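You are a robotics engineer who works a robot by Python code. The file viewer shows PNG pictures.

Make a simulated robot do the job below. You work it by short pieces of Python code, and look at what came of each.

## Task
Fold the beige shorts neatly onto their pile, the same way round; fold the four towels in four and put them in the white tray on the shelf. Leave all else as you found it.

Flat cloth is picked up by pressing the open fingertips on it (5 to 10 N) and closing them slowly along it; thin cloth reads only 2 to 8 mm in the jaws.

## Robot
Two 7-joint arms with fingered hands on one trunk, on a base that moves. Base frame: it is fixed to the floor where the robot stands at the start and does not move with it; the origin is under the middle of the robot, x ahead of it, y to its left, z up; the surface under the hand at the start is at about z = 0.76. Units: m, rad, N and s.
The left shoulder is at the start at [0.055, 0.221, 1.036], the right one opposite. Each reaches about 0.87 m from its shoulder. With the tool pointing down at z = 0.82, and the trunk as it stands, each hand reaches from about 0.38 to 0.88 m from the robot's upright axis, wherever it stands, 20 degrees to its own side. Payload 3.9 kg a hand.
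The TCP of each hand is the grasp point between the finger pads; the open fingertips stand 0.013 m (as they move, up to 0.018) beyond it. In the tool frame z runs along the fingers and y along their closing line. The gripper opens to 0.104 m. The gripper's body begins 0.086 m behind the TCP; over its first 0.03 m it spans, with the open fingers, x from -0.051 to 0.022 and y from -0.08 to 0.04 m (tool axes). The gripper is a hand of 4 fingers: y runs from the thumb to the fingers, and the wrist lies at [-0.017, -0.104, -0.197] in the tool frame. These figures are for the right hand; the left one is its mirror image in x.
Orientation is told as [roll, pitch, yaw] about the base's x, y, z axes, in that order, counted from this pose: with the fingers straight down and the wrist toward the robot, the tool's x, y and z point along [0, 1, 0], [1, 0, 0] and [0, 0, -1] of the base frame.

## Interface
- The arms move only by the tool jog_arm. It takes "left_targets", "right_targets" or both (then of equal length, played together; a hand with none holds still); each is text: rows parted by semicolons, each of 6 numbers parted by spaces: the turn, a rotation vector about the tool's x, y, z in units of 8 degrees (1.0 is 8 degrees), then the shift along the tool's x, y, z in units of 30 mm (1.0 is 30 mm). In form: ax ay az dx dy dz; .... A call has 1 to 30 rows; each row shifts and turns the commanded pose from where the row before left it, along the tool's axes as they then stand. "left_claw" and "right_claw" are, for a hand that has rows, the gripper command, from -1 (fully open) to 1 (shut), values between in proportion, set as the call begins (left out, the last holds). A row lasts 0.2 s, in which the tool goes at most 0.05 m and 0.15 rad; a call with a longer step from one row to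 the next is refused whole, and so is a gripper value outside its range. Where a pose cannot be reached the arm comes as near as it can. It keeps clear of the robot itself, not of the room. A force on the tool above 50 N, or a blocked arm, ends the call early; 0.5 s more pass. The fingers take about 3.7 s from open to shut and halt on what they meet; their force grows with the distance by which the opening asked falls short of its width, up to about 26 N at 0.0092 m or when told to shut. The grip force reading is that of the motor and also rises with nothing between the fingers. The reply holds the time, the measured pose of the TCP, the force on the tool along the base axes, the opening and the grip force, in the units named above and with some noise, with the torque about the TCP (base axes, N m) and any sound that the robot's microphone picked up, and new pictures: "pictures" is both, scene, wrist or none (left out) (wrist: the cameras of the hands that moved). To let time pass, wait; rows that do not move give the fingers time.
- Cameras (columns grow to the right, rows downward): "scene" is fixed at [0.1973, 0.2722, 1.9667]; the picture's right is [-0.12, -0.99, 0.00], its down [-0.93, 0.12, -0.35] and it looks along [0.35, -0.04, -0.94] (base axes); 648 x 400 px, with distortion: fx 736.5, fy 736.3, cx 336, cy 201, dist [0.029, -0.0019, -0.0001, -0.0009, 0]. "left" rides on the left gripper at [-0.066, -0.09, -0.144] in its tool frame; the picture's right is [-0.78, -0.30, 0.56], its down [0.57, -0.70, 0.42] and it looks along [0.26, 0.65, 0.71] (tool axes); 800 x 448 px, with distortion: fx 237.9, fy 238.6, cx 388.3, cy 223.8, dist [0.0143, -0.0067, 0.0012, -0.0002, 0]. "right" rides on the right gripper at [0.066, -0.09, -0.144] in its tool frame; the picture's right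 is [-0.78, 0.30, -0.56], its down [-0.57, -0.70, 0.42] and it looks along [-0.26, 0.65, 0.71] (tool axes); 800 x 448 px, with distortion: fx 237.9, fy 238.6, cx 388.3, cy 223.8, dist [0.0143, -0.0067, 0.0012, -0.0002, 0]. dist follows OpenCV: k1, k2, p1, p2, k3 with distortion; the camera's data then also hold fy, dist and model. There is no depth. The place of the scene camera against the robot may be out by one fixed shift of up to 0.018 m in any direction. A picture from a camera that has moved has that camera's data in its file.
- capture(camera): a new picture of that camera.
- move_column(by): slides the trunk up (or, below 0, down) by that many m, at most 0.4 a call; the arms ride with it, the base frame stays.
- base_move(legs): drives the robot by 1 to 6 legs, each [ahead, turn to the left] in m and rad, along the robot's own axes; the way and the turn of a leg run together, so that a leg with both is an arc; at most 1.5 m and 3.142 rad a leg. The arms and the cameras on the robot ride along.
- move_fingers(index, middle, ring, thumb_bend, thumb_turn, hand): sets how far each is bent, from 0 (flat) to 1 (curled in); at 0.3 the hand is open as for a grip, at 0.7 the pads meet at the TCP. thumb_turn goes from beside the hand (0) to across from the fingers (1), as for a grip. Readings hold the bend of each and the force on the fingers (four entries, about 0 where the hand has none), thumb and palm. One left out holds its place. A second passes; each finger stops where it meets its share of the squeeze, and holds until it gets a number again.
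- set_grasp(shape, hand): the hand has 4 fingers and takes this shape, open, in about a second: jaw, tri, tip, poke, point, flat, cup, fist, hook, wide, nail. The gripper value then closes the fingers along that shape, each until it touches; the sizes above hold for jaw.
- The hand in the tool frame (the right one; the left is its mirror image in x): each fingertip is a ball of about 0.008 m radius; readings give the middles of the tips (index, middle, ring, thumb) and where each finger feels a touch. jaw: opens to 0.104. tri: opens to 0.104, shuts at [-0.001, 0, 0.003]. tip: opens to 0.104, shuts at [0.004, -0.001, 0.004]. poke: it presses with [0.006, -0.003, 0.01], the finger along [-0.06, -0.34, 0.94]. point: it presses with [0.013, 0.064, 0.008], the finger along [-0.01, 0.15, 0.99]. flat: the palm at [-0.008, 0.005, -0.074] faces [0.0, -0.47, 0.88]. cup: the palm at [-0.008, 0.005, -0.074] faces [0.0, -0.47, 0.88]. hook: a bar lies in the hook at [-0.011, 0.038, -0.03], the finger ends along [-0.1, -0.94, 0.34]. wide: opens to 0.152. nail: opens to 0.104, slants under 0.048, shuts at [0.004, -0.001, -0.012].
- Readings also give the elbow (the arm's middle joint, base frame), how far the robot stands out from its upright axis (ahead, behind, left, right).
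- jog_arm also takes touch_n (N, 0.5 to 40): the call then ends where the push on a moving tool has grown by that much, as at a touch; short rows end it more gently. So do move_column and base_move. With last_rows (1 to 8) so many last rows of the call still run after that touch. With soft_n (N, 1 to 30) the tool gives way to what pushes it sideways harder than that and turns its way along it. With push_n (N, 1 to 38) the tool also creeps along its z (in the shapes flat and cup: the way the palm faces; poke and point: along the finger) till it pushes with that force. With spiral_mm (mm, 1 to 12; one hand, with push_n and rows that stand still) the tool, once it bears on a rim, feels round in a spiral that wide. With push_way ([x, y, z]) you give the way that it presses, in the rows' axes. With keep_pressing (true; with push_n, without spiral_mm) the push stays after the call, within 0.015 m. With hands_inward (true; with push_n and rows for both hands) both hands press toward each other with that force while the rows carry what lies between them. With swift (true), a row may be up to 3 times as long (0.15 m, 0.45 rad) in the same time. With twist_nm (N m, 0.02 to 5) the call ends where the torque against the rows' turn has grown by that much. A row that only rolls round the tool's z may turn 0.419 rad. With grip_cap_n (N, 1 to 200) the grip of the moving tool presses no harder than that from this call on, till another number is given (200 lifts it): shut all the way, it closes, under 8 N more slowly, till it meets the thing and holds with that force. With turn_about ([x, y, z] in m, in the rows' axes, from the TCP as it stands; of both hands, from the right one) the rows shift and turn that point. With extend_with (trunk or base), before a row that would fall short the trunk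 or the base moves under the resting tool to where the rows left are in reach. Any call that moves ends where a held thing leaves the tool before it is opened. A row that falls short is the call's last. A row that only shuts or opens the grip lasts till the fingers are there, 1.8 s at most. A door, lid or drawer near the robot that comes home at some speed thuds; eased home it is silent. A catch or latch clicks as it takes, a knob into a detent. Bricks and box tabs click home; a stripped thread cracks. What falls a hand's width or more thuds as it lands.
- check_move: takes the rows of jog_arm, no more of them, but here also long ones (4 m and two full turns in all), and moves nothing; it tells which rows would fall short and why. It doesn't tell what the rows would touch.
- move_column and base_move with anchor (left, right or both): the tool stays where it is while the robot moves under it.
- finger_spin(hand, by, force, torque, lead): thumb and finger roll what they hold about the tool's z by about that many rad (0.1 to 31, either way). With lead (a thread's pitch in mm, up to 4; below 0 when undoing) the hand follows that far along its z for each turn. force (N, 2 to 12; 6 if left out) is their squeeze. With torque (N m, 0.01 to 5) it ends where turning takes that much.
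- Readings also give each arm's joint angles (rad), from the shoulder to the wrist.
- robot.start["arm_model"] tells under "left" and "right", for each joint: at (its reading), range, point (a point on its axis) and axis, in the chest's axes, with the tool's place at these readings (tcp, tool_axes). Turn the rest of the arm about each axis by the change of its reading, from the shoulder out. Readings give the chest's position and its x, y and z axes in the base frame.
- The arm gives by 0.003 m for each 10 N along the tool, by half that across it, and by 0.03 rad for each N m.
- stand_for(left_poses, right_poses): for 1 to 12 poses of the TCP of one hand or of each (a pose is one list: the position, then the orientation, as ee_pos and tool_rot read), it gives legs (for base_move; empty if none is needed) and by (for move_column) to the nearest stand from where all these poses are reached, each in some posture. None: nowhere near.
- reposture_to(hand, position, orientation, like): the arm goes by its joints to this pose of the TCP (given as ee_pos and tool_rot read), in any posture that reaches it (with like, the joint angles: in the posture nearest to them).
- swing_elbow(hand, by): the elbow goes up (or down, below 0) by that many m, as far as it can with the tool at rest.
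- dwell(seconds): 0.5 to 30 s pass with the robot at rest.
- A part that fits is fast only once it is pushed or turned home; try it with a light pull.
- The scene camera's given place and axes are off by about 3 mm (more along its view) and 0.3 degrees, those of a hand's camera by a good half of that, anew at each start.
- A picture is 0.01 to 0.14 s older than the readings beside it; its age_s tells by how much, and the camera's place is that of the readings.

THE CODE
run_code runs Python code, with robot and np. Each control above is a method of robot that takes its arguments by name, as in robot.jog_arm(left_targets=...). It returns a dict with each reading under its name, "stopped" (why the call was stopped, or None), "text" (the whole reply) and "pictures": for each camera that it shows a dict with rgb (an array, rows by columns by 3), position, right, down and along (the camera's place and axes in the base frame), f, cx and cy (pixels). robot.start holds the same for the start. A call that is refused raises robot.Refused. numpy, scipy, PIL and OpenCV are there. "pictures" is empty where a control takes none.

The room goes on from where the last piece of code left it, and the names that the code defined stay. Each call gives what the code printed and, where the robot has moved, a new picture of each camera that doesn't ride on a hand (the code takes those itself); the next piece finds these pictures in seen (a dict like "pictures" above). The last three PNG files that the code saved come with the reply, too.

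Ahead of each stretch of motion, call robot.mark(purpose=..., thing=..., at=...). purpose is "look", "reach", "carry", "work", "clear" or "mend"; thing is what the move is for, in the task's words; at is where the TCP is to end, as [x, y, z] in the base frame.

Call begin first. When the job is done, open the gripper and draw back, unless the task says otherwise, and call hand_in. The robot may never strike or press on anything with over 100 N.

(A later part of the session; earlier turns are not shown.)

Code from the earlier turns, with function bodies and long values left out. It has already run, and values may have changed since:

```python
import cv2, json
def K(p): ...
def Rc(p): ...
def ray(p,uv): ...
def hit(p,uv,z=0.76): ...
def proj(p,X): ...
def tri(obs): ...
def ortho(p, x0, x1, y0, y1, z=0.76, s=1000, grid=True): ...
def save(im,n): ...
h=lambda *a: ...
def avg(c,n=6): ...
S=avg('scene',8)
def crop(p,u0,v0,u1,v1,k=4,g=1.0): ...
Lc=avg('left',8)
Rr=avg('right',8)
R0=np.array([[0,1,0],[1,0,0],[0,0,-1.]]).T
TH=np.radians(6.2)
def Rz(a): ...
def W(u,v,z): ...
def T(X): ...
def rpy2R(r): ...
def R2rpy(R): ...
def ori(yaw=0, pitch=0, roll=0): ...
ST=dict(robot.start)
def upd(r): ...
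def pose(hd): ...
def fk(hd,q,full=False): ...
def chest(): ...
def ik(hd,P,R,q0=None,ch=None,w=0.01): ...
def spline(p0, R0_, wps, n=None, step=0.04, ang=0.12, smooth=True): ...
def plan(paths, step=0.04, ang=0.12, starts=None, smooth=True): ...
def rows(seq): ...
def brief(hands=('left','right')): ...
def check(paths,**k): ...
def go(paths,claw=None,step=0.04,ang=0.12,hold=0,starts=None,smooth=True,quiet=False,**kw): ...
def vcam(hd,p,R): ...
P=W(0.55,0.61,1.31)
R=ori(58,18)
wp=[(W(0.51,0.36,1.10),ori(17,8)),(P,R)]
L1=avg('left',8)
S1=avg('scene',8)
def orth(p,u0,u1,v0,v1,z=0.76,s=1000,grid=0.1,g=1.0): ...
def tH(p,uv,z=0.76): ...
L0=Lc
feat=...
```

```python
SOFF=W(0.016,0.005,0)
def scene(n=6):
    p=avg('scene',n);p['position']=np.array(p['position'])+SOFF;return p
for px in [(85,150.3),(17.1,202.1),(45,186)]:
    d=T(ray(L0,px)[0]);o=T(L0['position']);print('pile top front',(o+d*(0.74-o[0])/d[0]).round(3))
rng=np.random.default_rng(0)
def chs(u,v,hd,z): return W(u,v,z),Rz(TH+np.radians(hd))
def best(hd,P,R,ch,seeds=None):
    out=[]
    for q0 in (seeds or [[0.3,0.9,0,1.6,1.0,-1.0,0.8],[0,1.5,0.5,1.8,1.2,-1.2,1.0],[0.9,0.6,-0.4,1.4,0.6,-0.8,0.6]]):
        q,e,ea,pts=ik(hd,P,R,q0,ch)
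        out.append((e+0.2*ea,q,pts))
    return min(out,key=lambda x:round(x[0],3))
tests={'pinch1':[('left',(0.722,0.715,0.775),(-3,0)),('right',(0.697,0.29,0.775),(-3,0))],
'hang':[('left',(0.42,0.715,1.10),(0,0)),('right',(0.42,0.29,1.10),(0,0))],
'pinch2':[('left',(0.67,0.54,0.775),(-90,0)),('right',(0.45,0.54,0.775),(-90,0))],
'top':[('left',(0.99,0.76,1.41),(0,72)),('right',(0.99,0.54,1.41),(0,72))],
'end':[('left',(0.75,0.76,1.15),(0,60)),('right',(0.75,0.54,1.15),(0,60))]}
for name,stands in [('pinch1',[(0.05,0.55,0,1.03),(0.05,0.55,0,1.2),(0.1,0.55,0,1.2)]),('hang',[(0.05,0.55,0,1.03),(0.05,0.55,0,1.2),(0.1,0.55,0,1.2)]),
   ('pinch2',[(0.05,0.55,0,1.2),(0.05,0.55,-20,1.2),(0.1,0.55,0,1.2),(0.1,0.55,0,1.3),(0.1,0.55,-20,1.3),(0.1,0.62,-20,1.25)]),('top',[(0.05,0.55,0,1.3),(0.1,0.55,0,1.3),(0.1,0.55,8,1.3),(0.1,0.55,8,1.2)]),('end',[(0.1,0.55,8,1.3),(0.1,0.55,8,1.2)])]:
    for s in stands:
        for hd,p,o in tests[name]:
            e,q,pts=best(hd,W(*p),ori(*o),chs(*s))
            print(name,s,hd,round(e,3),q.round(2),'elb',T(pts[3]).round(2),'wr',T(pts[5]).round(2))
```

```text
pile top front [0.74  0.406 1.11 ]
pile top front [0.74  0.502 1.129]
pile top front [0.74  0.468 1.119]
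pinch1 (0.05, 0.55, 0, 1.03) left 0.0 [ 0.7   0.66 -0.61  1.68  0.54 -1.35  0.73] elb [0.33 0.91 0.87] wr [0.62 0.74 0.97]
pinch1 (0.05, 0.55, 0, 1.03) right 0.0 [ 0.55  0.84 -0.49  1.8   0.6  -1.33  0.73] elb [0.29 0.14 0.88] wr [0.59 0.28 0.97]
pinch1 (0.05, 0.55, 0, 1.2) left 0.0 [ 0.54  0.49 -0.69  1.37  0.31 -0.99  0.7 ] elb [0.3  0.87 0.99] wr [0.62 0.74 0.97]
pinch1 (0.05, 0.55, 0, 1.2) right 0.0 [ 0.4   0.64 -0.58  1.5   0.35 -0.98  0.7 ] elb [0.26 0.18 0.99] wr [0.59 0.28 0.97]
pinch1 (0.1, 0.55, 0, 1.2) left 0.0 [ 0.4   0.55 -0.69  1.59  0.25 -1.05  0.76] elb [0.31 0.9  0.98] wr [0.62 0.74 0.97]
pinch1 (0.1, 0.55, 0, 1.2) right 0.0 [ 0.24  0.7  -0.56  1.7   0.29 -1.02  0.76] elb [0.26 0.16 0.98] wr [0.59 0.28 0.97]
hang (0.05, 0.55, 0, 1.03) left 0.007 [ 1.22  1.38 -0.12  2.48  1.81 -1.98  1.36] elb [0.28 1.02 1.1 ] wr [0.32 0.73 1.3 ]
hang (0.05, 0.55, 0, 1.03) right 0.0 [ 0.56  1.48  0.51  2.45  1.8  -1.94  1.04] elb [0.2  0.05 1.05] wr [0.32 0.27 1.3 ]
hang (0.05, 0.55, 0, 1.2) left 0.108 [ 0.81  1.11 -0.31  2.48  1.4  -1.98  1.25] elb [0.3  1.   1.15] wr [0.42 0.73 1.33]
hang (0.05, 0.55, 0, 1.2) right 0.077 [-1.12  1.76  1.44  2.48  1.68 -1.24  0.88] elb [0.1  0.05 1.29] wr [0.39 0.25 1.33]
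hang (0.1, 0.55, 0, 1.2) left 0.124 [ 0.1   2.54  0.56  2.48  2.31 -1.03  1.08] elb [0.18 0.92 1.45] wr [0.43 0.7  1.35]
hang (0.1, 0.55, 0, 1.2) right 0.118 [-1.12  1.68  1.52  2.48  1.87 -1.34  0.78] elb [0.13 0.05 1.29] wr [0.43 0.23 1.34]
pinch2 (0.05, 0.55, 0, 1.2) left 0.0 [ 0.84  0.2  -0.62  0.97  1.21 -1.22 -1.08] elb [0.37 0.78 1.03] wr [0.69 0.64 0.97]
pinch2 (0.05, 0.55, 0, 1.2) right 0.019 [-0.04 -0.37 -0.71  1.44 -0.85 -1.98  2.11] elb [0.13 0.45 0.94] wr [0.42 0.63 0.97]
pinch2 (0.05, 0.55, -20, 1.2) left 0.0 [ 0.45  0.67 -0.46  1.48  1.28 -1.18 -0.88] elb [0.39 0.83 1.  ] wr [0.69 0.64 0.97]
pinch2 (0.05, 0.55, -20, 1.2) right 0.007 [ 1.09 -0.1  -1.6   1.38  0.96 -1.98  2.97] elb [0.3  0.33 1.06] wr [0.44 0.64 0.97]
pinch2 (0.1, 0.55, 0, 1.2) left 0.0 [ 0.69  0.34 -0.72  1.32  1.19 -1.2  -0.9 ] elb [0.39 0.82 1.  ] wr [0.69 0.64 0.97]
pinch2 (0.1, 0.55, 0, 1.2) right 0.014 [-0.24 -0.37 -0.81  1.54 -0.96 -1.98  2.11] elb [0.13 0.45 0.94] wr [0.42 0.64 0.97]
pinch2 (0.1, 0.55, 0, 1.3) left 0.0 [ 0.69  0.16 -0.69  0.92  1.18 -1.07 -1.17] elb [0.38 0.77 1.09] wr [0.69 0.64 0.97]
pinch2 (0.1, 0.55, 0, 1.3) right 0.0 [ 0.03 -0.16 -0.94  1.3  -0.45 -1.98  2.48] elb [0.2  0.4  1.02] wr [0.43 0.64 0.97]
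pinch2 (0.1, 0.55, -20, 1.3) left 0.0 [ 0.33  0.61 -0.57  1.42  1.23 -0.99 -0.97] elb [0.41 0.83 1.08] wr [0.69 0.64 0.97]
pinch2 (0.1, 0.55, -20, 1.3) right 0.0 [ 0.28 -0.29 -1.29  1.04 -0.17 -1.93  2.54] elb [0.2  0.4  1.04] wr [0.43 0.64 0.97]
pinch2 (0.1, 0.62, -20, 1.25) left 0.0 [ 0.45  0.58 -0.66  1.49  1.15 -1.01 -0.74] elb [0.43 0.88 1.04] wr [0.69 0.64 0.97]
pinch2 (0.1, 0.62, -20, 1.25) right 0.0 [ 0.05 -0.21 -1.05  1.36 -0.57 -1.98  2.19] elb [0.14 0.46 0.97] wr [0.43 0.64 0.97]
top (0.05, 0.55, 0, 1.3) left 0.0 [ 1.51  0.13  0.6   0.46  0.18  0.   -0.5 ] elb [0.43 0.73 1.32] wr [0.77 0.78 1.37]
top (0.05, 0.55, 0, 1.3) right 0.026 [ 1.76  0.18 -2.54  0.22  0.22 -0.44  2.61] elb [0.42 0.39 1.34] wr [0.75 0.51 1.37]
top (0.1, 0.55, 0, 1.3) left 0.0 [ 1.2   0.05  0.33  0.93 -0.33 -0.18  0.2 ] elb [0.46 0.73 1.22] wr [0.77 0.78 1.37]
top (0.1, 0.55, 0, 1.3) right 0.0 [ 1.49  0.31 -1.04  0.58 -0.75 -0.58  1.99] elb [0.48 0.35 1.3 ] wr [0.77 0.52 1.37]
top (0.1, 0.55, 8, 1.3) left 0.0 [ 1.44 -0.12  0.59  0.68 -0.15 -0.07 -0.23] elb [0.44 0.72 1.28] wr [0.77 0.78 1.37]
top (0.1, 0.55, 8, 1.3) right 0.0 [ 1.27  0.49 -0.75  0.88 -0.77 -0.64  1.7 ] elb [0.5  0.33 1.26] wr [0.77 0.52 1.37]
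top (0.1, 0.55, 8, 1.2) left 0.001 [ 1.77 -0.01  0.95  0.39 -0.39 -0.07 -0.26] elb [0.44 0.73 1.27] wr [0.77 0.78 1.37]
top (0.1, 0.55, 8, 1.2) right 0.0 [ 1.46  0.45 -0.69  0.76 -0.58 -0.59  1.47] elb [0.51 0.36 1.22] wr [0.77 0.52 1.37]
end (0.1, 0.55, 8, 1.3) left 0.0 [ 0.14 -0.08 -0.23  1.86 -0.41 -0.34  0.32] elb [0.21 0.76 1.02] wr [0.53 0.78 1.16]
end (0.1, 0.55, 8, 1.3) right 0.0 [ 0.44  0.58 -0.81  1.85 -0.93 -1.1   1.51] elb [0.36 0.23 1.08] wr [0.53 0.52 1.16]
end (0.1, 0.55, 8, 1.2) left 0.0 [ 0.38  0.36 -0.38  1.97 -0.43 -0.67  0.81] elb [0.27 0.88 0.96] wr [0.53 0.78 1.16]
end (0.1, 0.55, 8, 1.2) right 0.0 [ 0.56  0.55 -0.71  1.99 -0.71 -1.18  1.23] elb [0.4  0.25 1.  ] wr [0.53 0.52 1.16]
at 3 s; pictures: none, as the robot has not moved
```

```python
Pl=np.array([0.53,0.19,0.94]);Rl=R0.copy()
q0=np.array(ST['left_joint angles'])
q,e,ea,pts=ik('left',Pl,Rl,[0.5,0.9,-0.3,2.2,0.8,-1.5,1.0]);print(q,e,ea,pts[3])
c,C=chest()
for s in np.linspace(0,1,9):
    p,r,pt=fk('left',q0+(q-q0)*s,True);print(T(C@p+c).round(3),'wr',T(C@pt[6]+c).round(2),'elb',T(C@pt[3]+c).round(2))
qL=q
for s in [(0.0,0.58,-35,1.15),(0.0,0.58,-35,1.25),(0.08,0.62,-35,1.2),(0.08,0.62,-45,1.2),(0.08,0.66,-45,1.15)]:
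    for hd,p in (('left',(0.70,0.54,0.775)),('right',(0.49,0.54,0.775))):
        e,q,pts=best(hd,W(*p),ori(-90,0),chs(*s));print(s,hd,round(e,3),q.round(2),'elb',T(pts[3]).round(2))
```

```text
[ 0.6905  0.9845 -0.3424  2.3048  0.8904 -1.7934  0.9678] 5.4135591128583985e-06 4.606572344118262e-05 [0.2516 0.4359 0.9341]
[0.549 0.61  1.31 ] wr [0.47 0.52 1.43] elb [0.21 0.4  1.22]
[0.507 0.654 1.281] wr [0.44 0.56 1.41] elb [0.18 0.43 1.2 ]
[0.487 0.679 1.221] wr [0.43 0.59 1.35] elb [0.16 0.46 1.17]
[0.491 0.674 1.142] wr [0.44 0.6  1.28] elb [0.15 0.48 1.12]
[0.517 0.63  1.059] wr [0.47 0.57 1.21] elb [0.15 0.5  1.07]
[0.553 0.545 0.988] wr [0.5  0.5  1.14] elb [0.17 0.49 1.02]
[0.582 0.423 0.944] wr [0.53 0.4  1.1 ] elb [0.21 0.48 0.98]
[0.585 0.278 0.929] wr [0.52 0.28 1.09] elb [0.25 0.45 0.95]
[0.547 0.132 0.94 ] wr [0.48 0.16 1.09] elb [0.3  0.41 0.93]
(0.0, 0.58, -35, 1.15) left 0.0 [ 0.39  0.83 -0.19  1.39  1.37 -1.26 -0.9 ] elb [0.41 0.81 0.98]
(0.0, 0.58, -35, 1.15) right 0.023 [ 1.48 -0.37 -1.67  1.    1.19 -1.72  2.67] elb [0.23 0.38 1.09]
(0.0, 0.58, -35, 1.25) left 0.0 [ 0.43  0.69 -0.24  1.11  1.33 -1.14 -1.12] elb [0.4  0.78 1.06]
(0.0, 0.58, -35, 1.25) right 0.055 [ 1.18 -0.37 -1.76  0.92  0.92 -1.57  2.66] elb [0.2  0.38 1.12]
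(0.08, 0.62, -35, 1.2) left 0.0 [ 0.23  0.84 -0.35  1.64  1.28 -1.06 -0.71] elb [0.46 0.88 1.01]
(0.08, 0.62, -35, 1.2) right 0.0 [ 0.98 -0.21 -1.57  1.26  0.65 -1.98  2.67] elb [0.26 0.38 1.03]
(0.08, 0.62, -45, 1.2) left 0.0 [-0.06  0.95 -0.12  1.76  1.33 -1.   -0.71] elb [0.46 0.88 1.03]
(0.08, 0.62, -45, 1.2) right 0.008 [ 1.17 -0.37 -1.71  1.17  0.86 -1.82  2.67] elb [0.24 0.39 1.07]
(0.08, 0.66, -45, 1.15) left 0.0 [ 0.04  0.99 -0.15  1.82  1.31 -1.06 -0.56] elb [0.48 0.91 0.99]
(0.08, 0.66, -45, 1.15) right 0.0 [ 1.15 -0.24 -1.56  1.34  0.76 -1.98  2.59] elb [0.24 0.39 1.02]
at 3 s; pictures: none, as the robot has not moved
```

```python
for s in [(0.0,0.62,0,1.2),(0.05,0.62,0,1.2),(0.10,0.62,0,1.2),(0.10,0.62,0,1.28),(0.10,0.62,-15,1.2),(0.10,0.62,-15,1.28)]:
    for yaw in (-55,-70):
        e,q,pts=best('right',W(0.52,0.50,0.775),ori(yaw,0),chs(*s),[[0.4,0.3,-0.8,1.5,0.2,-1.5,1.8]]);print(s,yaw,round(e,3),q.round(2),'elb',T(pts[3]).round(2))
for s in [(0.0,0.62,0,1.03),(0.0,0.62,0,1.15),(0.03,0.62,0,1.03)]:
    for hd,p in [('left',(0.72,0.68,0.775)),('right',(0.70,0.30,0.775)),('left',(0.45,0.66,1.07)),('right',(0.48,0.28,1.07)),('right',(0.80,0.34,0.79))]:
        e,q,pts=best(hd,W(*p),ori(0,0),chs(*s));print(s,hd,p,round(e,3),q.round(2),'elb',T(pts[3]).round(2))
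```

```text
(0.0, 0.62, 0, 1.2) -55 0.0 [ 0.4   0.37 -0.92  1.67 -0.07 -1.83  1.88] elb [0.21 0.32 0.95]
(0.0, 0.62, 0, 1.2) -70 0.0 [ 0.43  0.26 -0.87  1.56 -0.07 -1.96  2.05] elb [0.22 0.35 0.95]
(0.05, 0.62, 0, 1.2) -55 0.0 [ 0.29  0.41 -0.96  1.82 -0.14 -1.89  1.91] elb [0.23 0.31 0.94]
(0.05, 0.62, 0, 1.2) -70 0.0 [ 0.21  0.17 -0.79  1.68 -0.34 -1.98  1.92] elb [0.21 0.37 0.92]
(0.1, 0.62, 0, 1.2) -55 0.0 [ 0.19  0.45 -1.01  1.96 -0.21 -1.94  1.94] elb [0.24 0.3  0.94]
(0.1, 0.62, 0, 1.2) -70 0.0 [ 0.03  0.12 -0.79  1.79 -0.52 -1.98  1.86] elb [0.2  0.38 0.91]
(0.1, 0.62, 0, 1.28) -55 0.0 [ 0.16  0.42 -1.07  1.73 -0.23 -1.74  2.04] elb [0.23 0.3  1.01]
(0.1, 0.62, 0, 1.28) -70 0.0 [ 0.17  0.31 -1.    1.64 -0.21 -1.87  2.19] elb [0.24 0.34 1.  ]
(0.1, 0.62, -15, 1.2) -55 0.0 [ 0.37  0.26 -1.17  1.76 -0.18 -1.88  1.87] elb [0.22 0.32 0.94]
(0.1, 0.62, -15, 1.2) -70 0.0 [ 0.29  0.07 -1.04  1.62 -0.32 -1.98  1.94] elb [0.21 0.37 0.93]
(0.1, 0.62, -15, 1.28) -55 0.0 [ 0.33  0.23 -1.22  1.54 -0.21 -1.68  1.96] elb [0.21 0.33 1.01]
(0.1, 0.62, -15, 1.28) -70 0.0 [ 0.34  0.12 -1.16  1.43 -0.19 -1.81  2.13] elb [0.22 0.36 1.01]
(0.0, 0.62, 0, 1.03) left (0.72, 0.68, 0.775) 0.0 [ 0.94  0.38 -0.73  1.32  0.43 -1.33  0.84] elb [0.33 0.89 0.89]
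(0.0, 0.62, 0, 1.03) right (0.7, 0.3, 0.775) 0.0 [ 0.66  0.84 -0.46  1.51  0.73 -1.2   0.48] elb [0.26 0.21 0.9 ]
(0.0, 0.62, 0, 1.03) left (0.45, 0.66, 1.07) 0.0 [ 1.49  0.93 -0.68  2.28  1.37 -1.98  1.51] elb [0.34 0.99 1.1 ]
(0.0, 0.62, 0, 1.03) right (0.48, 0.28, 1.07) 0.0 [ 0.51  1.42  0.26  2.17  1.45 -1.78  0.69] elb [0.16 0.12 1.02]
(0.0, 0.62, 0, 1.03) right (0.8, 0.34, 0.79) 0.0 [ 1.06  0.57 -0.57  0.88  0.74 -1.09  0.33] elb [0.35 0.31 0.95]
(0.0, 0.62, 0, 1.15) left (0.72, 0.68, 0.775) 0.0 [ 0.82  0.27 -0.78  1.1   0.29 -1.08  0.85] elb [0.31 0.87 0.97]
(0.0, 0.62, 0, 1.15) right (0.7, 0.3, 0.775) 0.0 [ 0.57  0.71 -0.53  1.32  0.61 -0.96  0.45] elb [0.25 0.24 0.98]
(0.0, 0.62, 0, 1.15) left (0.45, 0.66, 1.07) 0.0 [ 1.11  0.83 -0.77  2.44  0.96 -1.98  1.5 ] elb [0.33 0.99 1.11]
(0.0, 0.62, 0, 1.15) right (0.48, 0.28, 1.07) 0.0 [ 0.13  1.23  0.31  2.35  1.17 -1.63  0.66] elb [0.12 0.12 1.07]
(0.0, 0.62, 0, 1.15) right (0.8, 0.34, 0.79) 0.0 [ 1.05  0.42 -0.67  0.54  0.78 -0.79  0.25] elb [0.35 0.35 1.05]
(0.03, 0.62, 0, 1.03) left (0.72, 0.68, 0.775) 0.0 [ 0.87  0.42 -0.74  1.48  0.41 -1.4   0.88] elb [0.35 0.91 0.88]
(0.03, 0.62, 0, 1.03) right (0.7, 0.3, 0.775) 0.0 [ 0.56  0.9  -0.43  1.66  0.73 -1.23  0.53] elb [0.26 0.2  0.89]
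(0.03, 0.62, 0, 1.03) left (0.45, 0.66, 1.07) 0.0 [ 1.53  0.98 -0.67  2.36  1.47 -1.98  1.59] elb [0.36 0.99 1.11]
(0.03, 0.62, 0, 1.03) right (0.48, 0.28, 1.07) 0.0 [ 0.42  1.37  0.42  2.25  1.48 -1.85  0.71] elb [0.18 0.12 1.01]
(0.03, 0.62, 0, 1.03) right (0.8, 0.34, 0.79) 0.0 [ 0.93  0.65 -0.55  1.14  0.71 -1.16  0.41] elb [0.35 0.28 0.92]
at 3 s; pictures: none, as the robot has not moved
```

```python
robot.mark(purpose='reach',thing='beige shorts',at=W(0.72,0.68,0.80).tolist())
r=upd(robot.reposture_to(hand='left',position=Pl.tolist(),orientation=[0,0,0],like=qL.tolist()));brief()
r=upd(robot.base_move(legs=[[0,-np.pi/2+TH],[-0.62,0],[0,np.pi/2]]));brief()
print(r['text'][:200]);print(ST['robot x, y, heading'],ST['stands out'])
L2=avg('left');R2=avg('right');S2=scene()
save(crop(L2,0,0,800,448,2,1.2),'a.png');save(crop(R2,0,0,800,448,2,1.2),'b.png')
```

```text
left T [0.5473 0.1312 0.9396] rpy [ 0.  -0.1 -6.2] F [0.2, 0.1, -0.5] w 0.1038 gf 0.0 elb [0.28 0.44 0.99]
right T [ 0.5436 -0.2001  0.9545] rpy [ 0.2  0.5 -6.2] F [-0.6, -0.1, 0.0] w 0.1038 gf 0.1 elb [ 0.24 -0.45  0.99]
t 6.7 stopped None chest [0.     0.0001 1.0305]
left T [0.5203 0.8215 0.9402] rpy [-0.1 -0.1  1.4] F [0.0, -0.1, -0.2] w 0.1038 gf 0.1 elb [0.22 1.09 0.99]
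right T [0.5597 0.4918 0.9546] rpy [0.2 0.5 1.4] F [-0.1, 0.4, -0.1] w 0.1038 gf 0.0 elb [0.3  0.2  0.99]
t 17.7 stopped None chest [-0.0052  0.6191  1.0303]
time: 17.7
left_ee_pos: [0.4285, 0.8729, 0.9402]
left_tool_rot: [-0.002, -0.002, 0.133]
left_wrist_force: [0.0, -0.1, -0.2]
left_wrist_torque: [0.0, -0.04, 0.01]
left_gripper_width: 0.1038
left_grippe
[-0.0691, 0.6143, 0.132] [0.64, 0.24, 0.54, 0.5]
at 18 s; pictures: scene, a.png, b.png
```

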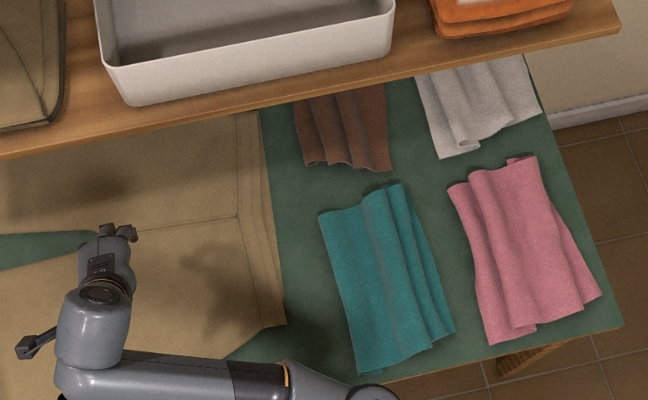

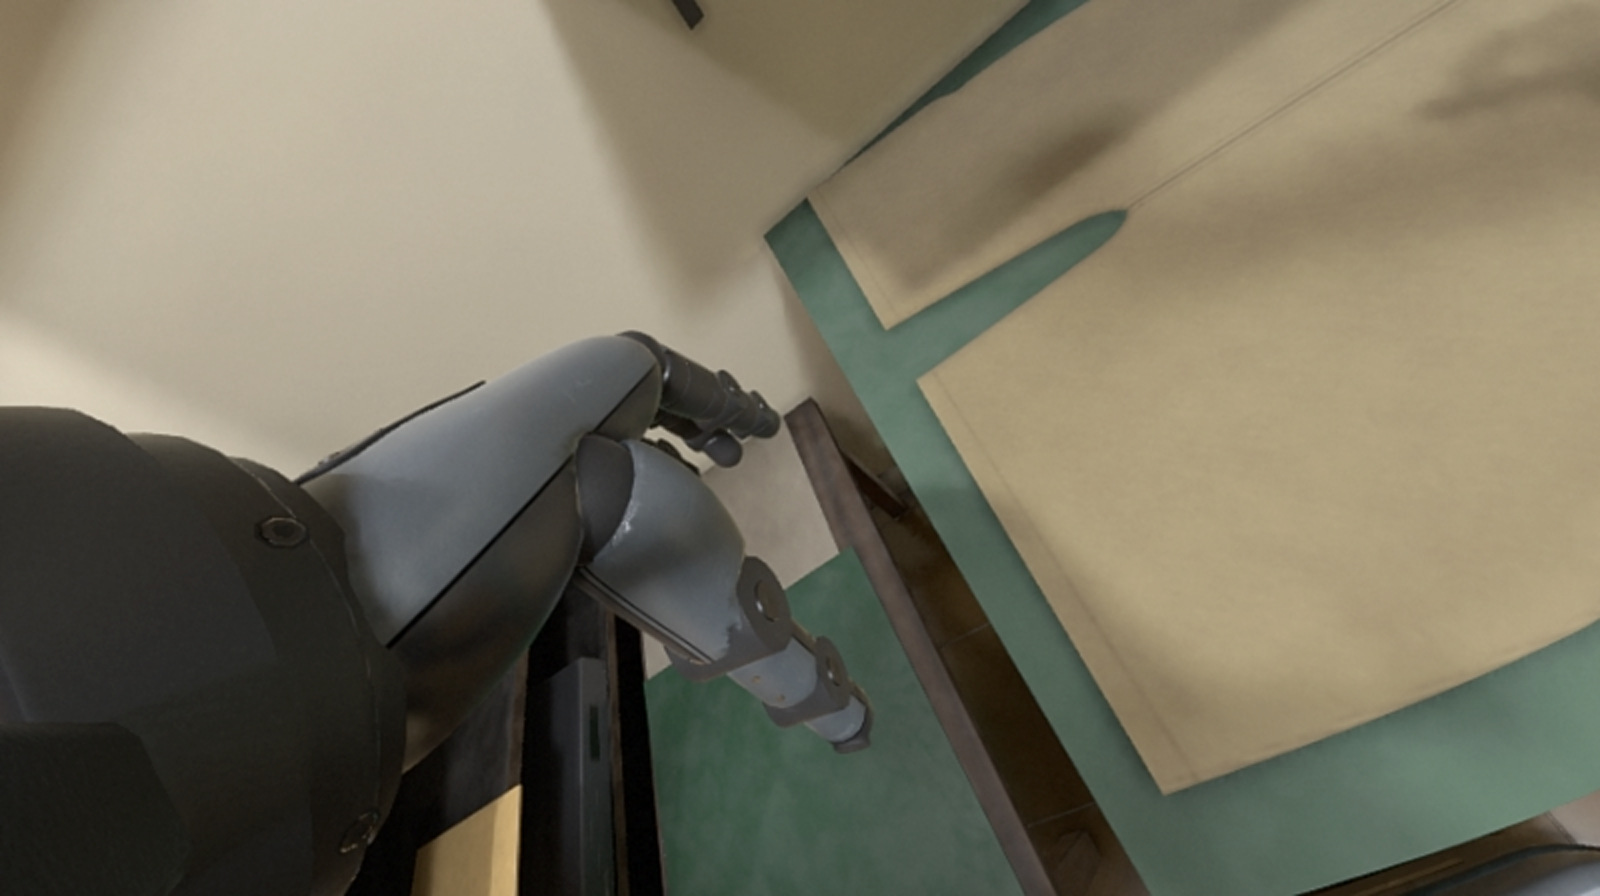

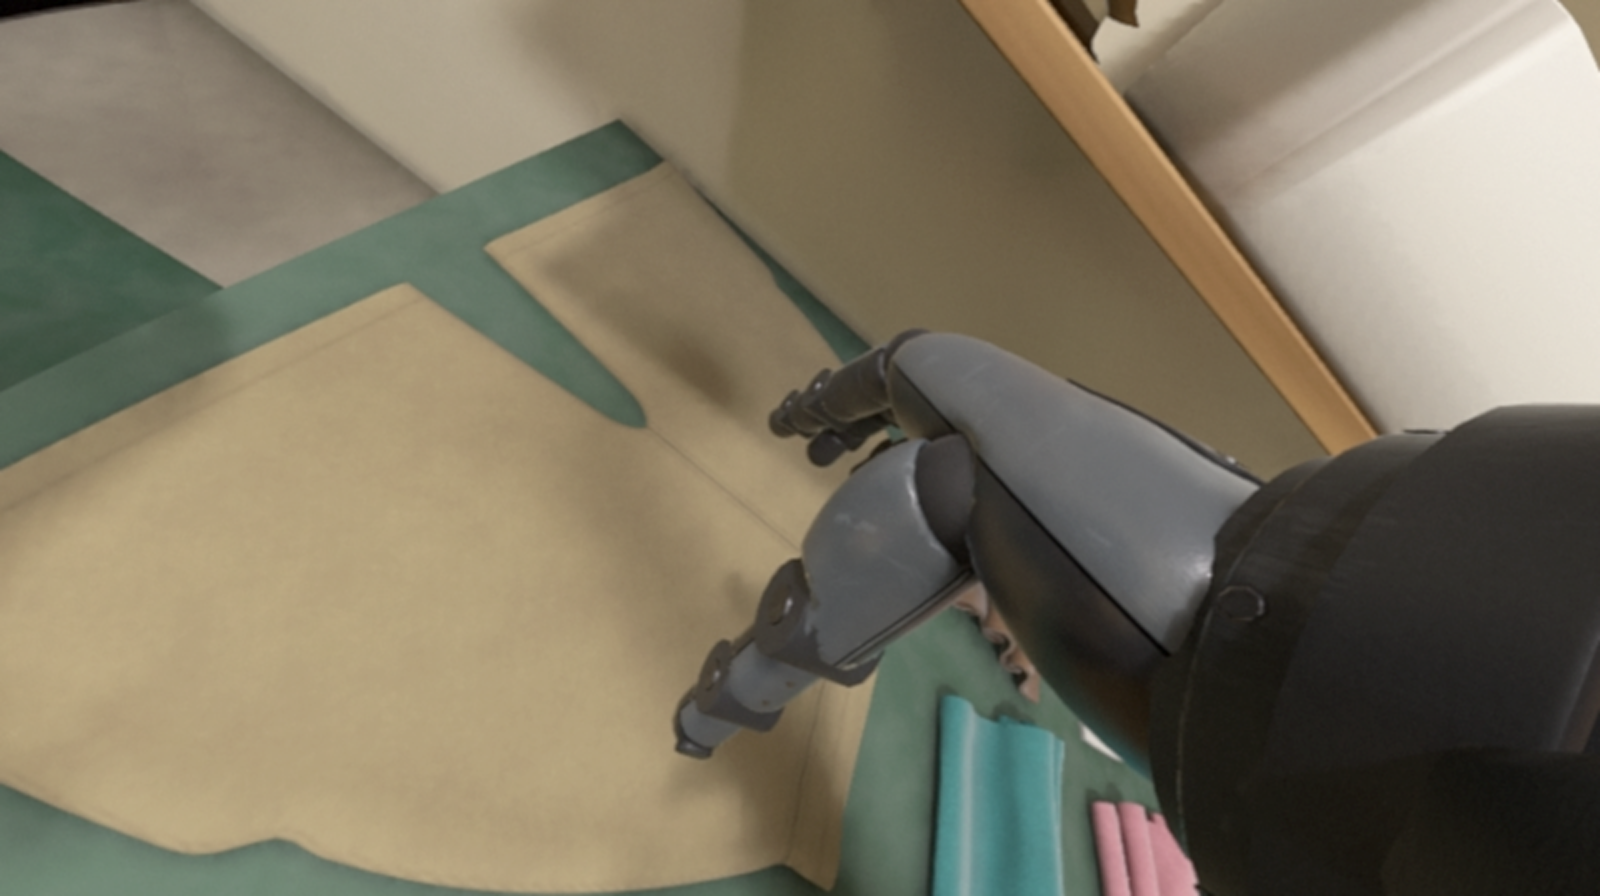

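```python
save(orth(L2,0.33,1.08,0.2,0.85,0.763,1300,0.05),'a.png')
save(orth(R2,0.33,1.08,0.2,0.85,0.763,1300,0.05),'b.png')
for n,a,b in [('near inner',h(916,381),h(406,283)),('far inner',h(886,331),h(484,247)),('far outer',h(806,197),h(666,162)),('crotch',h(1128,210),h(647,428)),('tcorner',h(764,236),h(620,119))]:
    X,e=tri([(L2,a),(R2,b)]);print(n,T(X),np.round(e,4),tH(L2,a,0.763)[:2],tH(R2,b,0.763)[:2])
```

```text
near inner [0.6886 0.7421 0.7617] [0.0032 0.0032] [0.6915 0.7428] [0.6841 0.7397]
far inner [0.7585 0.7372 0.7606] [0.0027 0.0027] [0.7599 0.7378] [0.7531 0.7343]
far outer [1.0324 0.716  0.7645] [0.0047 0.0047] [1.0452 0.7164] [1.0259 0.7138]
crotch [0.7089 0.5506 0.7601] [0.0038 0.0038] [0.7112 0.552 ] [0.7023 0.5498]
tcorner [1.0487 0.7872 0.7552] [0.0035 0.0035] [1.0413 0.7874] [1.029  0.7792]
at 18 s; pictures: a.png, b.png
```

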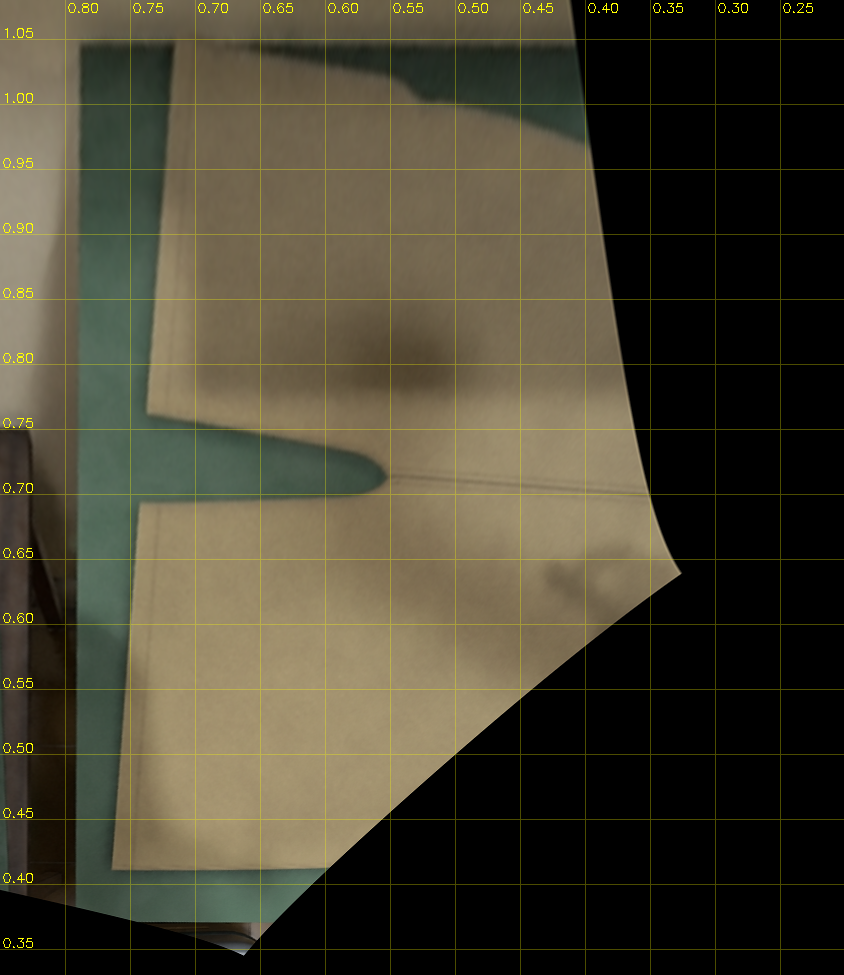

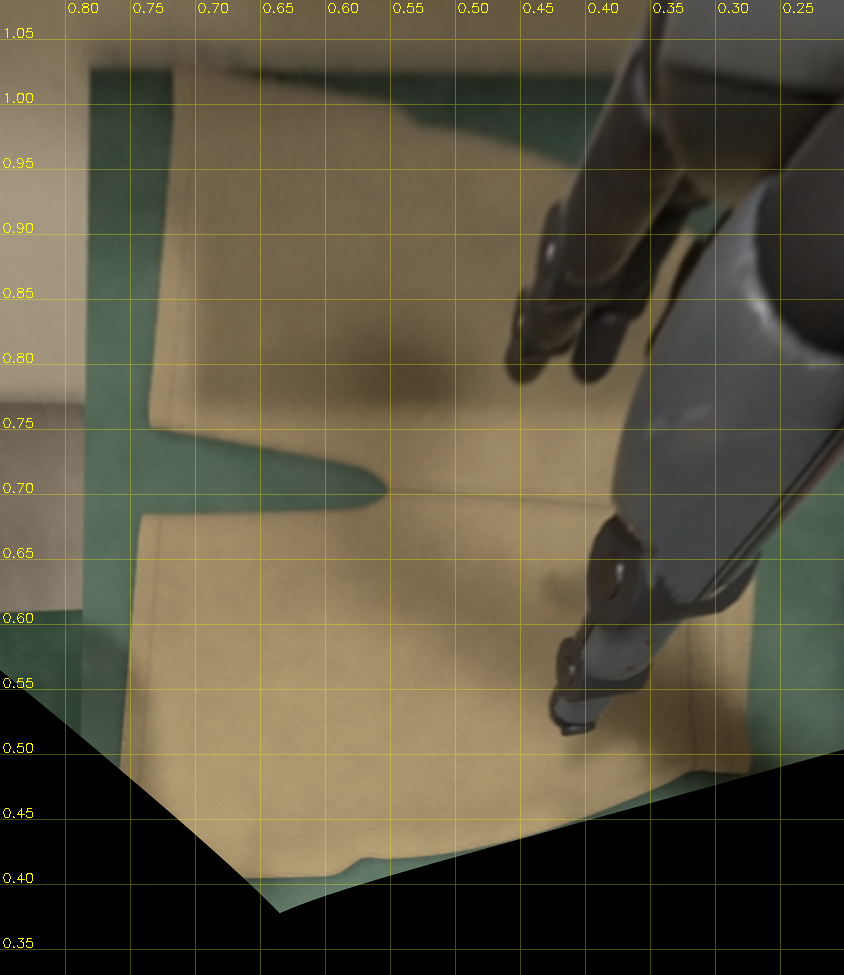

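```python
def claw_for(w,full=0.104): return float(np.clip(1-2*w/full,-1,1))
def tips(hd):
    p,R=pose(hd);return T(np.array(ST[hd+'_fingertips'])@R.T+p)
PL=W(0.722,0.685,0.775);PR=W(0.693,0.312,0.792);Ro=ori(-3.4)
wp={'left':[(W(0.66,0.72,0.83),Ro),(PL,Ro)],'right':[(W(0.66,0.35,0.85),Ro),(PR,Ro)]}
r=check(wp)
robot.mark(purpose='reach',thing='beige shorts',at=PL.tolist())
r=upd(robot.set_grasp(shape='wide',hand='left'));print(ST['left_fingertips'],ST['left_gripper_width'])
r=go(wp,claw={'right':claw_for(0.08)})
print(tips('left'),tips('right'))
L3=avg('left',3);R3=avg('right',3)
save(crop(L3,0,0,800,448,2,1.2),'a.png');save(crop(R3,0,0,800,448,2,1.2),'b.png')
```

```text
8 rows: every row is in reach
left fingertips at the last pose, as now bent (base frame): [[0.703, 0.749, 0.772], [0.703, 0.772, 0.771], [0.702, 0.796, 0.775], [0.583, 0.756, 0.774]]
right fingertips at the last pose, as now bent (base frame): [[0.713, 0.399, 0.789], [0.715, 0.376, 0.788], [0.717, 0.353, 0.792], [0.595, 0.382, 0.791]]
[[-0.0155, 0.0821, -0.013], [0.0113, 0.0805, -0.0111], [0.037, 0.081, -0.015], [-0.0001, -0.0843, -0.0143]] 0.1491
left T [0.7206 0.6857 0.7753] rpy [ 0.2 -0.1 -3.3] F [-0.3, -0.1, -0.2] w 0.1514 gf 0.0 elb [0.34 0.92 0.94]
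right T [0.6919 0.3123 0.7925] rpy [ 0.  -0.2 -3.2] F [-0.4, 0.2, 0.1] w 0.08 gf 0.1 elb [0.26 0.18 0.95]
t 20.9 stopped None chest [-0.0059  0.6192  1.0302]
[[0.8015 0.6661 0.7898]
 [0.8042 0.6918 0.7877]
 [0.8057 0.7184 0.792 ]
 [0.6364 0.6904 0.7894]] [[0.7405 0.3209 0.7884]
 [0.739  0.2987 0.7888]
 [0.7379 0.2762 0.7925]
 [0.6435 0.3151 0.7893]]
at 21 s; pictures: scene, a.png, b.png
```

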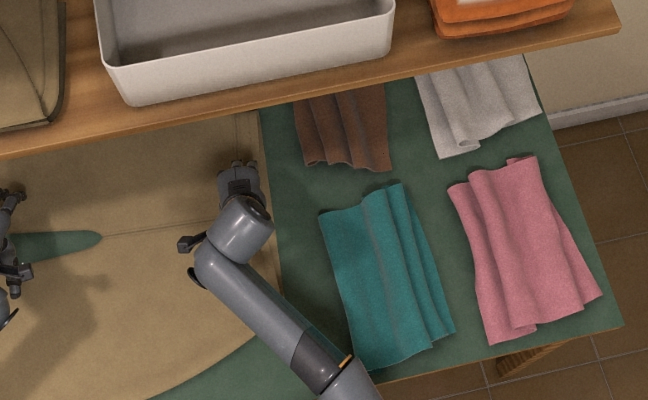

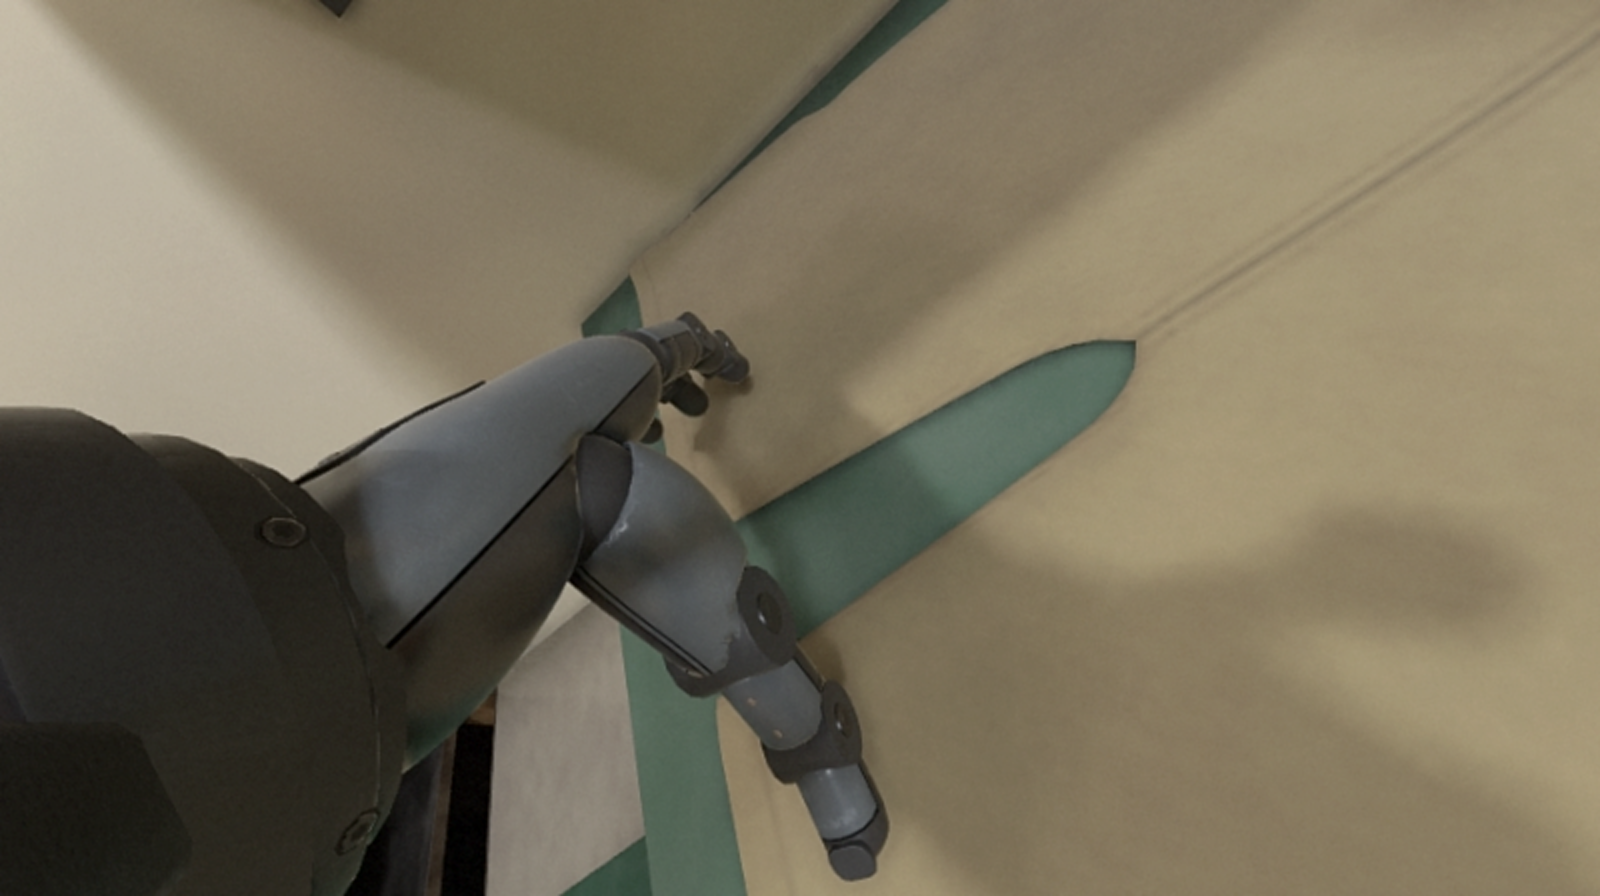

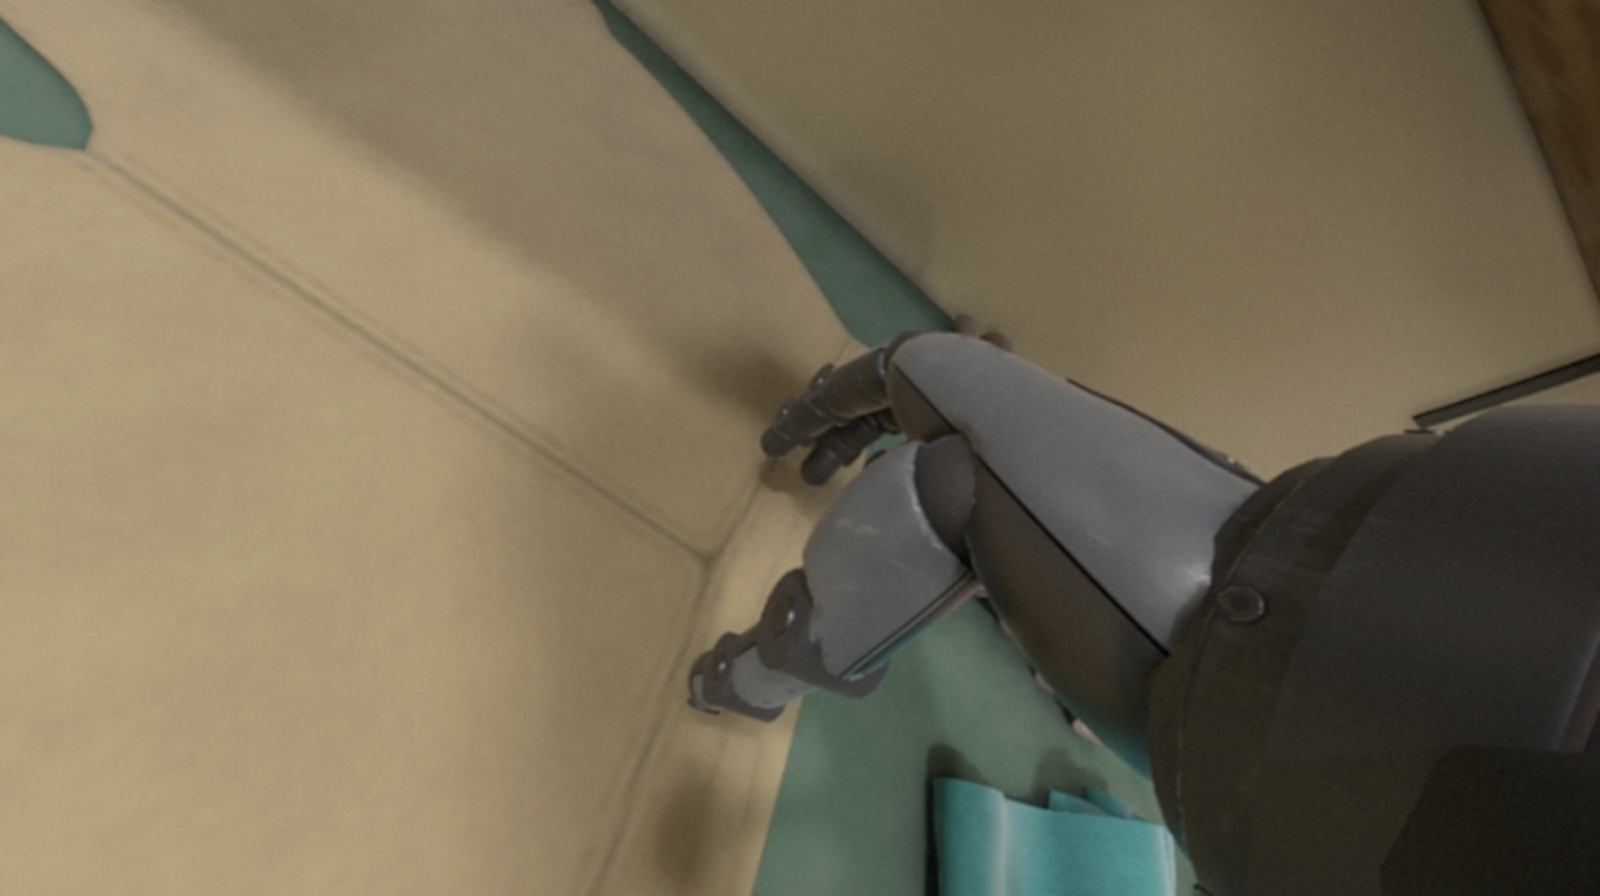

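```python
print('R seam',tH(R3,[h(708,556),h(88,150)],0.762))
print('L crotch',tH(L3,h(1136,341),0.762),'edges',tH(L3,[h(745,516),h(805,635)],0.762))
print(T(tri([(R3,h(88,150)),(L3,h(1136,341))])[0]),T(tri([(R3,h(88,150)),(R2,h(647,428))])[0]),T(tri([(L2,h(1128,210)),(L3,h(1136,341))])[0]))
print(proj(R3,[W(*t) for t in tips('right')])*2, proj(L3,[W(*t) for t in tips('left')])*2)
```

```text
R seam [[0.6907 0.3233 0.762 ]
 [0.7074 0.5477 0.762 ]]
L crotch [0.7104 0.5533 0.762 ] edges [[0.7525 0.703  0.762 ]
 [0.6925 0.6978 0.762 ]]
[0.7111 0.5519 0.7582] [0.7074 0.5498 0.7586] [0.7071 0.5556 0.7679]
[[778.8238 442.6502]
 [817.3525 471.1729]
 [859.7333 495.4264]
 [717.9355 678.7361]] [[736.1069 367.3241]
 [697.4774 401.8659]
 [651.2081 430.7373]
 [859.3034 823.1054]]
at 21 s; pictures: none, as the robot has not moved
```

```python
Z=lambda n:';'.join(['0 0 0 0 0 0']*n)
robot.mark(purpose='reach',thing='beige shorts',at=W(0.724,0.688,0.756).tolist())
r=go({'left':[(W(0.724,0.688,0.762),Ro)],'right':[(W(0.690,0.312,0.780),Ro)]},step=0.008)
r=upd(robot.jog_arm(left_targets=Z(5),right_targets=Z(5),push_n=7));brief();print(tips('left'),tips('right'));print(r['text'])
```

```text
left T [0.7245 0.6868 0.7616] rpy [-0.3  0.  -3.3] F [0.1, -0.1, -0.2] w 0.1514 gf 0.1 elb [0.34 0.92 0.94]
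right T [0.6908 0.3122 0.7799] rpy [ 0.1  0.3 -3.7] F [-0.1, 0.2, 0.0] w 0.08 gf 0.0 elb [0.26 0.19 0.94]
t 21.7 stopped None chest [-0.0054  0.6187  1.0305]
left T [0.7251 0.687  0.7532] rpy [-0.2 -0.2 -3.3] F [1.6, -0.1, 6.2] w 0.152 gf 0.0 elb [0.34 0.91 0.93]
right T [0.6908 0.3126 0.7703] rpy [ 0.1 -0.1 -3.7] F [0.5, -0.6, 5.7] w 0.0803 gf 0.0 elb [0.26 0.19 0.94]
t 22.9 stopped None chest [-0.0066  0.6187  1.0308]
[[0.806  0.6675 0.768 ]
 [0.8092 0.6933 0.768 ]
 [0.8103 0.7198 0.7698]
 [0.6408 0.6921 0.7676]] [[0.7395 0.3208 0.7662]
 [0.7378 0.2987 0.7666]
 [0.7366 0.2761 0.7703]
 [0.6424 0.3158 0.7671]]
time: 22.9
left_ee_pos: [0.6467, 0.7613, 0.7532]
left_tool_rot: [-0.003, -0.004, 0.051]
left_wrist_force: [1.6, -0.1, 6.2]
left_mean force: [0.6, -0.09, 1.89]
left_wrist_torque: [0.04, 0.17, 0.02]
left_gripper_width: 0.152
left_gripper_force: 0.0
left_shape: wide
left_bend: [0.14, 0.15, 0.13, 0.0, 0.96]
left_finger forces: [0.0, 0.0, 0.0, 0.1, 0.1, 0.1]
left_fingertips: [[-0.0149, 0.0819, -0.0144], [0.011, 0.0836, -0.0145], [0.0376, 0.0832, -0.0164], [0.0002, -0.0844, -0.0147]]
left_joint angles: [1.079, 0.503, -1.026, 1.267, 0.663, -1.126, 0.918]
left_elbow: [0.237, 0.9461, 0.9341]
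right_ee_pos: [0.653, 0.3854, 0.7703]
right_tool_rot: [0.001, -0.002, 0.044]
right_wrist_force: [0.5, -0.6, 5.7]
right_mean force: [0.25, -0.13, 1.49]
right_wrist_torque: [-0.06, -0.11, 0.0]
right_gripper_width: 0.0803
right_gripper_force: 0.0
right_shape: jaw
right_bend: [0.39, 0.39, 0.39, 0.4, 0.99]
right_finger forces: [0.0, 0.1, 0.0, 0.0, 0.1, 0.1]
right_fingertips: [[0.0113, 0.0481, 0.0042], [-0.0109, 0.0478, 0.0038], [-0.0335, 0.048, 0.0001], [0.0001, -0.0485, 0.0031]]
right_joint angles: [0.712, 1.023, -0.689, 1.592, 0.803, -1.107, 0.735]
right_elbow: [0.2339, 0.2129, 0.9372]
left joints allow a turn about the tool's z of: [1.222, -1.047]
right joints allow a turn about the tool's z of: [1.92, -1.396]
trunk travel left (down, up): [-0.483, 0.457]
robot x, y, heading: [-0.0691, 0.6143, 0.131]
stands out: [0.83, 0.24, 0.36, 0.52]
chest position: [-0.0734, 0.6144, 1.0308]
chest axes: [[0.9914, 0.131, 0.0012], [-0.131, 0.9914, -0.0001], [-0.0012, -0.0001, 1.0]]
at 23 s; pictures: scene
```

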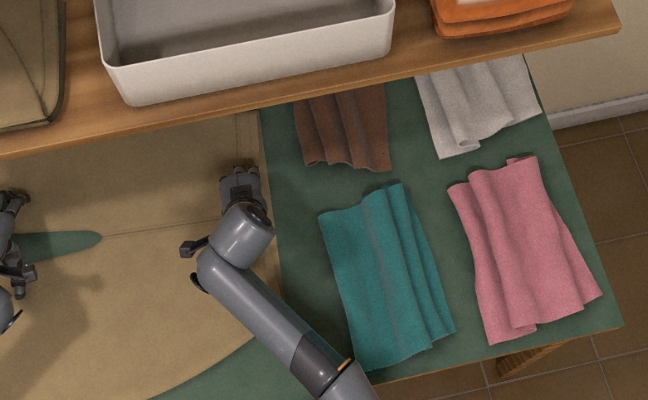

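```python
r=upd(robot.jog_arm(left_targets=Z(26),right_targets=Z(26),left_claw=1,right_claw=1,push_n=7));brief();print(tips('left'),tips('right'));print(ST['left_finger forces'],ST['right_finger forces'])
def views(n=2,k=2,g=1.2):
    global LV,RV,SV
    LV=avg('left',n);RV=avg('right',n);SV=scene(3)
    save(crop(LV,0,0,800,448,k,g),'a.png');save(crop(RV,0,0,800,448,k,g),'b.png')
views()
```

```text
left T [0.7258 0.6872 0.7725] rpy [-0.2 -0.4 -3.4] F [3.5, 0.2, 6.7] w 0.0075 gf 26.2 elb [0.34 0.92 0.94]
right T [0.69   0.3137 0.7698] rpy [ 0.2  0.1 -3.7] F [-1.4, 0.8, 6.3] w 0.0012 gf 26.4 elb [0.26 0.19 0.94]
t 32.9 stopped None chest [-0.0069  0.619   1.0306]
[[0.74   0.6781 0.7676]
 [0.7388 0.6972 0.7698]
 [0.7376 0.7166 0.771 ]
 [0.7289 0.6868 0.7752]] [[0.6921 0.3202 0.7659]
 [0.6964 0.3034 0.7685]
 [0.689  0.2846 0.77  ]
 [0.679  0.3126 0.7675]]
[0.0, 0.0, 0.1, 0.0, 0.0, 0.0] [0.1, 0.1, 0.1, 0.1, 0.1, 0.0]
at 33 s; pictures: scene, a.png, b.png
```

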